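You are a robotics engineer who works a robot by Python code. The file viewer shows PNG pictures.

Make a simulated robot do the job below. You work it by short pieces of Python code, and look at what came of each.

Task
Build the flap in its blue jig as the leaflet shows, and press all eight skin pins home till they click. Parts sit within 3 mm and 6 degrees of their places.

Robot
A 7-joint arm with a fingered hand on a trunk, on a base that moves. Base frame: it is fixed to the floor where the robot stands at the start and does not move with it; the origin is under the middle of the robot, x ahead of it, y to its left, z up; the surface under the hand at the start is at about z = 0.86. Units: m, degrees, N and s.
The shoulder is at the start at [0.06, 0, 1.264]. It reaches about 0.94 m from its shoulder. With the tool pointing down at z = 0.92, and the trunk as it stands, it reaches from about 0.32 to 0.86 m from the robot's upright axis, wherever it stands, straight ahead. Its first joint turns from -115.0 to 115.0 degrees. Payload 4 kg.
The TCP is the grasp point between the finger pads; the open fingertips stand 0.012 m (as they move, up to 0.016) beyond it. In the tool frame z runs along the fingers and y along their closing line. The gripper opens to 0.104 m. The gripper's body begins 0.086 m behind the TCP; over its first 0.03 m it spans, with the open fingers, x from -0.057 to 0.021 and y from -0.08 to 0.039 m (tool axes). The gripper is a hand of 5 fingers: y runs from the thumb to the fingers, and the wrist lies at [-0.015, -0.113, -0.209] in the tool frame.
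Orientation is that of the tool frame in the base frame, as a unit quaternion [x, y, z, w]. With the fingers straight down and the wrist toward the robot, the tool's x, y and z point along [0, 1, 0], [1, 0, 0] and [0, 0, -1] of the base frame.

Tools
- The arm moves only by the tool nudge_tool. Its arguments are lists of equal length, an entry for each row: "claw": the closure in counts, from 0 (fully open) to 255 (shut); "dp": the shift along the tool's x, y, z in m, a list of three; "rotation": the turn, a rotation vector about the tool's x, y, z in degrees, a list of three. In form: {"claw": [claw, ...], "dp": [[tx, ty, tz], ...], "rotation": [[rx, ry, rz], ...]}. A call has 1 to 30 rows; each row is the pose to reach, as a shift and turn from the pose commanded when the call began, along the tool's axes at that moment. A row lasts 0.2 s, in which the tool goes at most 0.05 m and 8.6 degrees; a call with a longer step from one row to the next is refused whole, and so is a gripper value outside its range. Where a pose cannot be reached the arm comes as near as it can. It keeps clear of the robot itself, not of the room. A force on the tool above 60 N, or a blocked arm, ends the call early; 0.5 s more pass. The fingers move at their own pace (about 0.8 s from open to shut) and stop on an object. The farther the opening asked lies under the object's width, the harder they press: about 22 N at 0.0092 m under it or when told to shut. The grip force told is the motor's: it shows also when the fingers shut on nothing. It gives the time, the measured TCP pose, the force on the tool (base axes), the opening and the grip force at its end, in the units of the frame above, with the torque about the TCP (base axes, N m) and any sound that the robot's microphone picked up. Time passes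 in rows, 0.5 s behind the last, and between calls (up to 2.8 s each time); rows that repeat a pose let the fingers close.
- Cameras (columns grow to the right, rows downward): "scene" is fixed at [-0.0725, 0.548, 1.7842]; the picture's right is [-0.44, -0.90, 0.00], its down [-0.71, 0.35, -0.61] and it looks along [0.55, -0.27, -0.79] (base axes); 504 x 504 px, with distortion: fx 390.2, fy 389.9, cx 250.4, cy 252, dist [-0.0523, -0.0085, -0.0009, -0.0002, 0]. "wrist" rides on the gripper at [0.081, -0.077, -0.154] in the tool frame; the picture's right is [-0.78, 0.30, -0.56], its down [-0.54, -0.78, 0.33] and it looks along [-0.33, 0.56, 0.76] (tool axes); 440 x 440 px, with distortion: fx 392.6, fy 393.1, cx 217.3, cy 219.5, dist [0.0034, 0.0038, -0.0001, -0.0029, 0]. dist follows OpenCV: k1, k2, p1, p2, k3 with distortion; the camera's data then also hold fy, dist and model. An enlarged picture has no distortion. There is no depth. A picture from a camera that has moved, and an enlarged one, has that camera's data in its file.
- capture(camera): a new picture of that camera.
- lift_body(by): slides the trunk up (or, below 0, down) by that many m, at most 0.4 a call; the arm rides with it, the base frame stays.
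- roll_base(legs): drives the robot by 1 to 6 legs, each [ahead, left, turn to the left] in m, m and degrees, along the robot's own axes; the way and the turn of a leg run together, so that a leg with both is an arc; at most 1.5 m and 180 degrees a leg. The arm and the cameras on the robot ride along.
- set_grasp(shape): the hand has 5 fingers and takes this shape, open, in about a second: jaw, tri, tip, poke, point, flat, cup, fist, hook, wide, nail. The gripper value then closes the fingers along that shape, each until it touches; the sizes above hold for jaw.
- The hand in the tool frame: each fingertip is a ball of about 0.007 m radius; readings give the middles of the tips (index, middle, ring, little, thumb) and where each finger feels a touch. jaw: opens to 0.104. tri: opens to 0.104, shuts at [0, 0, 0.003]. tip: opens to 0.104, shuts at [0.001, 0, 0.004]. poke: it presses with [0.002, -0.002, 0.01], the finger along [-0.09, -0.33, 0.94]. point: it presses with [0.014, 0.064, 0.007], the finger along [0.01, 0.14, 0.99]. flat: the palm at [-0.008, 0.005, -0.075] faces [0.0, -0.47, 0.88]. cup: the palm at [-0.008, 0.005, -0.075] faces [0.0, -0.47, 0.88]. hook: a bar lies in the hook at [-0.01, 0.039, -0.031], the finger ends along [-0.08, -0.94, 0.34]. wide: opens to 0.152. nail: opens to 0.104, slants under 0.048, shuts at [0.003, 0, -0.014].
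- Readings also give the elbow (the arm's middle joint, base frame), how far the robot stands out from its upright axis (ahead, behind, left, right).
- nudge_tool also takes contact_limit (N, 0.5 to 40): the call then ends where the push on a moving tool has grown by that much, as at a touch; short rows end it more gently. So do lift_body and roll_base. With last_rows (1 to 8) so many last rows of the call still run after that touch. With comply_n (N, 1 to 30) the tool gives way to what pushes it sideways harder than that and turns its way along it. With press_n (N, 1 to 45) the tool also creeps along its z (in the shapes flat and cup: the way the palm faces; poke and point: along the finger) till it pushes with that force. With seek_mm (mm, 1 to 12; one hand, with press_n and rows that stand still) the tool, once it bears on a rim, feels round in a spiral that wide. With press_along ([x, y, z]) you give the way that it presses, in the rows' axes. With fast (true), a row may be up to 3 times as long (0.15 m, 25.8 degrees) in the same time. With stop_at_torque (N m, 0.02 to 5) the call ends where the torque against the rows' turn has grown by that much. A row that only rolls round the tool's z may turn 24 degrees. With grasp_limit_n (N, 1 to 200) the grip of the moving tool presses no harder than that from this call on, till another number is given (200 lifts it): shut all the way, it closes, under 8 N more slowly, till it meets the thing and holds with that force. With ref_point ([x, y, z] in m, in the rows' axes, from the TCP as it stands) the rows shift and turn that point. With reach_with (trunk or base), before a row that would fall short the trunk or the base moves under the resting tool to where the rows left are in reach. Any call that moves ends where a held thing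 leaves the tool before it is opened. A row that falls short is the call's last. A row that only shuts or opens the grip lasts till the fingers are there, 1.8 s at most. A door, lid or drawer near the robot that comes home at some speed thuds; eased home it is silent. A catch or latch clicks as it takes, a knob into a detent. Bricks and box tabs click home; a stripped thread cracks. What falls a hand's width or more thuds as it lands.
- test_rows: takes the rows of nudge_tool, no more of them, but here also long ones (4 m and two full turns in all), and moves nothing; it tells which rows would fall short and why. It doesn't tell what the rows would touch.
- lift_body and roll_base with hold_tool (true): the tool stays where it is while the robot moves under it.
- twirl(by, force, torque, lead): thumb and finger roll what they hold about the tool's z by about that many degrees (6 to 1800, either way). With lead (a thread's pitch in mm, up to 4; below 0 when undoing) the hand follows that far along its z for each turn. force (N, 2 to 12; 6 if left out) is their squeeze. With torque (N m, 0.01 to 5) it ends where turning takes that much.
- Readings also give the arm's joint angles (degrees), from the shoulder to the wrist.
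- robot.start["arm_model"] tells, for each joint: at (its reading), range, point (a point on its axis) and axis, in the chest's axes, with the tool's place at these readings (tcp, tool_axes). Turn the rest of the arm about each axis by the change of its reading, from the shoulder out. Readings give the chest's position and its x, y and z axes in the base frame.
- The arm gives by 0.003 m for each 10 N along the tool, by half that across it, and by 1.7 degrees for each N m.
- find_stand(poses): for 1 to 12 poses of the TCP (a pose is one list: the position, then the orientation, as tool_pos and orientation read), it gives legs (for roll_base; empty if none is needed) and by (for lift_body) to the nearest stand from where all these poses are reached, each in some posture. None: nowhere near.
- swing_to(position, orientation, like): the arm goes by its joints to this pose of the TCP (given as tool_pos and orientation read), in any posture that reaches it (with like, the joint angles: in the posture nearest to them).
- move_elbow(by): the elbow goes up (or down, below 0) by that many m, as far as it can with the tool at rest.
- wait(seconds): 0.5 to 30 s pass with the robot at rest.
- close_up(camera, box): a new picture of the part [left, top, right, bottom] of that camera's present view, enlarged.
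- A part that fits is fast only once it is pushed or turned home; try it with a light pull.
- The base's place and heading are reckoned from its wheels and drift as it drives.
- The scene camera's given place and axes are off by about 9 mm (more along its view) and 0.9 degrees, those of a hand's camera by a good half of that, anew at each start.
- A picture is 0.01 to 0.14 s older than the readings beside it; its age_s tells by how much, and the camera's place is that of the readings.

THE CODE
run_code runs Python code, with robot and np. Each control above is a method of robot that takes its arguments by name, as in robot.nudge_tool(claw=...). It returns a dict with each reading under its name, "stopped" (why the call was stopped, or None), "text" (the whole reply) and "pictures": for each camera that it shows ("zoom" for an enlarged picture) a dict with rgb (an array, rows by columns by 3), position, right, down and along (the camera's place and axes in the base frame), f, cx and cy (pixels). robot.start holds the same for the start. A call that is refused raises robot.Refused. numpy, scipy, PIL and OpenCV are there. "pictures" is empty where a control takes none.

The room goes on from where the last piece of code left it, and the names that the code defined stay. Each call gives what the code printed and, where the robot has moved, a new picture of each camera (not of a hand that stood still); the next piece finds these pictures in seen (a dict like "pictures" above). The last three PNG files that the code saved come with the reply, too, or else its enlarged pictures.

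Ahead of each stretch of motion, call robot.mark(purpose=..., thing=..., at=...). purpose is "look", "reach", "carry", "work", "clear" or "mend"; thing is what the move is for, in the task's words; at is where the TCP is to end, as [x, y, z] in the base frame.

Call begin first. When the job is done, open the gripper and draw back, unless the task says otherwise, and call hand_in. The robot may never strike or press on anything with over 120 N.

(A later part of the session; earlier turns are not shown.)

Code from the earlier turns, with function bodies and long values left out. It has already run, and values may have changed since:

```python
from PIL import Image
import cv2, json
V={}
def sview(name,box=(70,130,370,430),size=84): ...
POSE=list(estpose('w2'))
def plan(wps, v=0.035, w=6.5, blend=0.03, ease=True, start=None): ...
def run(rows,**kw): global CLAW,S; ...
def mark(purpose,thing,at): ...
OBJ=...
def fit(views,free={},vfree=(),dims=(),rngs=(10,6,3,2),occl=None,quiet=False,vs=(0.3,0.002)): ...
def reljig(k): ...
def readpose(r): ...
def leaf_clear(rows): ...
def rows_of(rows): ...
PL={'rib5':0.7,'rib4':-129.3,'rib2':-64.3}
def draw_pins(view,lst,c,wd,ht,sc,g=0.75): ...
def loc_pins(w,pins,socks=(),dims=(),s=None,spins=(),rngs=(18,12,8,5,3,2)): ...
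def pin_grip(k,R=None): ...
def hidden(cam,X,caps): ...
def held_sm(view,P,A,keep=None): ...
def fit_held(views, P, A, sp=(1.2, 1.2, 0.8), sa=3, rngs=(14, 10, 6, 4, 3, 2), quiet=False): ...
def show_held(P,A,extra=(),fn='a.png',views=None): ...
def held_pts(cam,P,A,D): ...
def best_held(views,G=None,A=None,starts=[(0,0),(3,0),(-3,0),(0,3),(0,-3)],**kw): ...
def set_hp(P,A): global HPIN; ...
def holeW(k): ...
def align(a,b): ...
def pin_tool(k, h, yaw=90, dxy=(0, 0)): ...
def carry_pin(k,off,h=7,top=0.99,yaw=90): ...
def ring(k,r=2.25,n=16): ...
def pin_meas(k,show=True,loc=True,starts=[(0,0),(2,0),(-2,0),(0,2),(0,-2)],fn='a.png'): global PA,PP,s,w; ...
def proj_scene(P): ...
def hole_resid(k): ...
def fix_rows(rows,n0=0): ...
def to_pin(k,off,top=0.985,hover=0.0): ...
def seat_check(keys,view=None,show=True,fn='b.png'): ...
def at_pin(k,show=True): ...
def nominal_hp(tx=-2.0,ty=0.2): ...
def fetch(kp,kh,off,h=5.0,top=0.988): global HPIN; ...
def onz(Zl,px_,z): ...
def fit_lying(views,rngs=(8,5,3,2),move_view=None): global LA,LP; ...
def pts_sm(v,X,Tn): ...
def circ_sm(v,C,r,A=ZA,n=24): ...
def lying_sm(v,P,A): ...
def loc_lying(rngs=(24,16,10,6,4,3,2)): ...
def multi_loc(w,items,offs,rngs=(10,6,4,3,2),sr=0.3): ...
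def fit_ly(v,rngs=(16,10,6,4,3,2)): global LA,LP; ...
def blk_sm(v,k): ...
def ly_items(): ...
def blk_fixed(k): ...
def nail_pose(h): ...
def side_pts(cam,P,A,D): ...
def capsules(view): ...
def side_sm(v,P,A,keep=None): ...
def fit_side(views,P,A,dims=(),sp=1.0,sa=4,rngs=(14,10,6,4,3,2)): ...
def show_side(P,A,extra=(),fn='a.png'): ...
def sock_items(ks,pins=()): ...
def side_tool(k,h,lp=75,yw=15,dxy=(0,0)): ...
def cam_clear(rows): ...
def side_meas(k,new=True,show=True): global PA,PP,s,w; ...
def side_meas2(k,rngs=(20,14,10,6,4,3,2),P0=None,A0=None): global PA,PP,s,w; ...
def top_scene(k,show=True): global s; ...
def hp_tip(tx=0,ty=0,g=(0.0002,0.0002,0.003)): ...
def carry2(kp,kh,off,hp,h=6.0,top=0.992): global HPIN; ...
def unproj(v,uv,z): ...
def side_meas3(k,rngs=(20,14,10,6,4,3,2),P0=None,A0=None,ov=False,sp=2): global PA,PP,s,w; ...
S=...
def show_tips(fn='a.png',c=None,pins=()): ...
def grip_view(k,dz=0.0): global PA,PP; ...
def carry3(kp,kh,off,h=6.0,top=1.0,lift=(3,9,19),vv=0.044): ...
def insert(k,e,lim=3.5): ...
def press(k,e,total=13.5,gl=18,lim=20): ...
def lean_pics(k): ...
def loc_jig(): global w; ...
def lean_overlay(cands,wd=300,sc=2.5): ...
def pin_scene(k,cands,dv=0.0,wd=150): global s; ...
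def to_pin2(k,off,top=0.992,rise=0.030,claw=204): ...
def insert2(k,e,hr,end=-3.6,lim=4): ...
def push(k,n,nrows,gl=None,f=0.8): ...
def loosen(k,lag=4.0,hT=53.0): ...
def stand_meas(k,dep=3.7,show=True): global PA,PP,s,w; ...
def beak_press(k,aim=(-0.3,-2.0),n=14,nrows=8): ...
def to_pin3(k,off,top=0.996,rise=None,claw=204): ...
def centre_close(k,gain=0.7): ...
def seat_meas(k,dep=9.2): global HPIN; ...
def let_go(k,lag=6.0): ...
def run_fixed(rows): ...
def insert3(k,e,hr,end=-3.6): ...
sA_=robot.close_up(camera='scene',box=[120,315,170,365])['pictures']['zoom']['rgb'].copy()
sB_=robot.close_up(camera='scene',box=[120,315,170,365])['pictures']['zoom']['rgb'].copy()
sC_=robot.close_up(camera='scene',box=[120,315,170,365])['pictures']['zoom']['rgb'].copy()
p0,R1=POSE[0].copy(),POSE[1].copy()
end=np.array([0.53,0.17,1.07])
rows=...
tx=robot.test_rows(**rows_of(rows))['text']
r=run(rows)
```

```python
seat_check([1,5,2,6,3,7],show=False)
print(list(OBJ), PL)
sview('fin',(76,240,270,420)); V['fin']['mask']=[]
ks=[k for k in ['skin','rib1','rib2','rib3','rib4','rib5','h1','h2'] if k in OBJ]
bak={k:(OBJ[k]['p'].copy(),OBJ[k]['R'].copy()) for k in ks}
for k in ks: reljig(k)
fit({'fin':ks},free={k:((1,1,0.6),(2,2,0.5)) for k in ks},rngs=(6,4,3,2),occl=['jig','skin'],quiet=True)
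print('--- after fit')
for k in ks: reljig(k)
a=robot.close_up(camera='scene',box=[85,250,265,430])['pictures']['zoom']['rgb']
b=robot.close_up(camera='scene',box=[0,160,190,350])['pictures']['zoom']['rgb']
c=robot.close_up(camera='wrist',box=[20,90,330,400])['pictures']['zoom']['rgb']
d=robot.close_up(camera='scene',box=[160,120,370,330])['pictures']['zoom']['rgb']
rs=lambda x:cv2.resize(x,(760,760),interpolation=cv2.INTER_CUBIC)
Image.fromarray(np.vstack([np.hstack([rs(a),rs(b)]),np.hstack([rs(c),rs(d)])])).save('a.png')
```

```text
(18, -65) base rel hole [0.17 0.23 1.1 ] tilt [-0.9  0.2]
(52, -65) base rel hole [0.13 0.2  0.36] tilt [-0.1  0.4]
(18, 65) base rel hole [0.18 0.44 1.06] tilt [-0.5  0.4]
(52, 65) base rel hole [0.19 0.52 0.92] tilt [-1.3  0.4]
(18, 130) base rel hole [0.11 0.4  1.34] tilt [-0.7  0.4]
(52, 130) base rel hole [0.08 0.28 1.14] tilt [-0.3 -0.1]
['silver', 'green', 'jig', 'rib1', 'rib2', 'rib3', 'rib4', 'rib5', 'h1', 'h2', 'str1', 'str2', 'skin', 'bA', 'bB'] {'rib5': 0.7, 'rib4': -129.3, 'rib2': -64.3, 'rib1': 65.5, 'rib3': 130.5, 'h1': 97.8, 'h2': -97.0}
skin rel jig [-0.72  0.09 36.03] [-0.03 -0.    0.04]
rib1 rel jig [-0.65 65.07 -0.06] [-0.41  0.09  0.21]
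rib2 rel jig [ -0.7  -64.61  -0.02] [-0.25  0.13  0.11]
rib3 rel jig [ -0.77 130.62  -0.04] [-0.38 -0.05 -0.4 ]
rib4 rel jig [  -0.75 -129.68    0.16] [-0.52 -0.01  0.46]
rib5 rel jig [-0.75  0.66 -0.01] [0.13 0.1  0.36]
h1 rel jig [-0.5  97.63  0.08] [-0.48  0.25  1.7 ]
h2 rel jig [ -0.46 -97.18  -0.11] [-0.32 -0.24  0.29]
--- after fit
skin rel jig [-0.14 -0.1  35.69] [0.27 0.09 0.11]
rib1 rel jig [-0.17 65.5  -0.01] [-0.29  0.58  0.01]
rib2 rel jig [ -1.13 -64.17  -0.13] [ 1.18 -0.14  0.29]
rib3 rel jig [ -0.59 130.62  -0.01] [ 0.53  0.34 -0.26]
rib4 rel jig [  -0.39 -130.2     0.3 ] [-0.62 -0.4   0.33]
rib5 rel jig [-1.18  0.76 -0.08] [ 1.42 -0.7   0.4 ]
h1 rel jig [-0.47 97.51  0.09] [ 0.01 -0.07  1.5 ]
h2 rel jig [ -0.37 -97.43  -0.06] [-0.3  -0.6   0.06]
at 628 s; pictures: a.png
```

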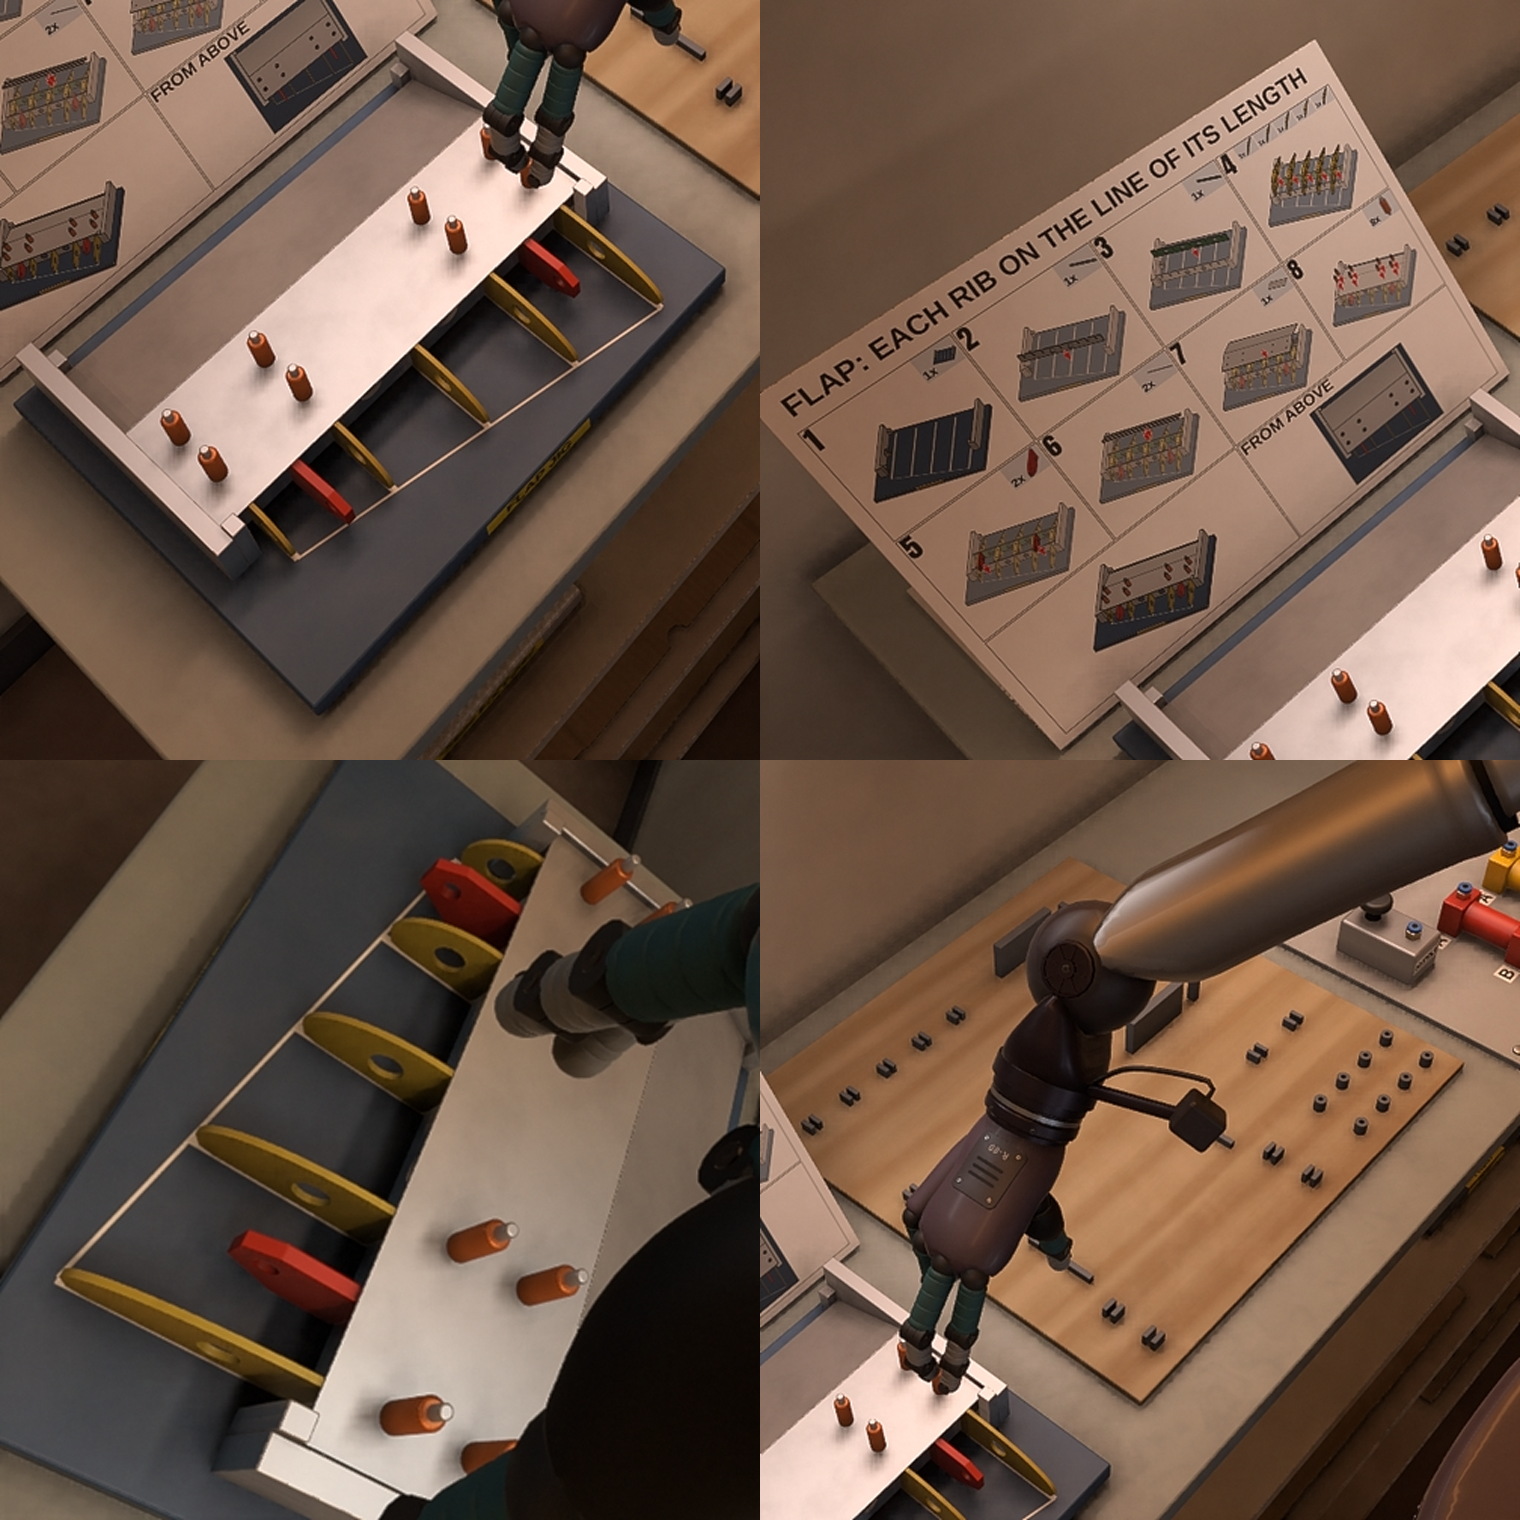

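Request:
hand_in()

```text
Handed in.
```

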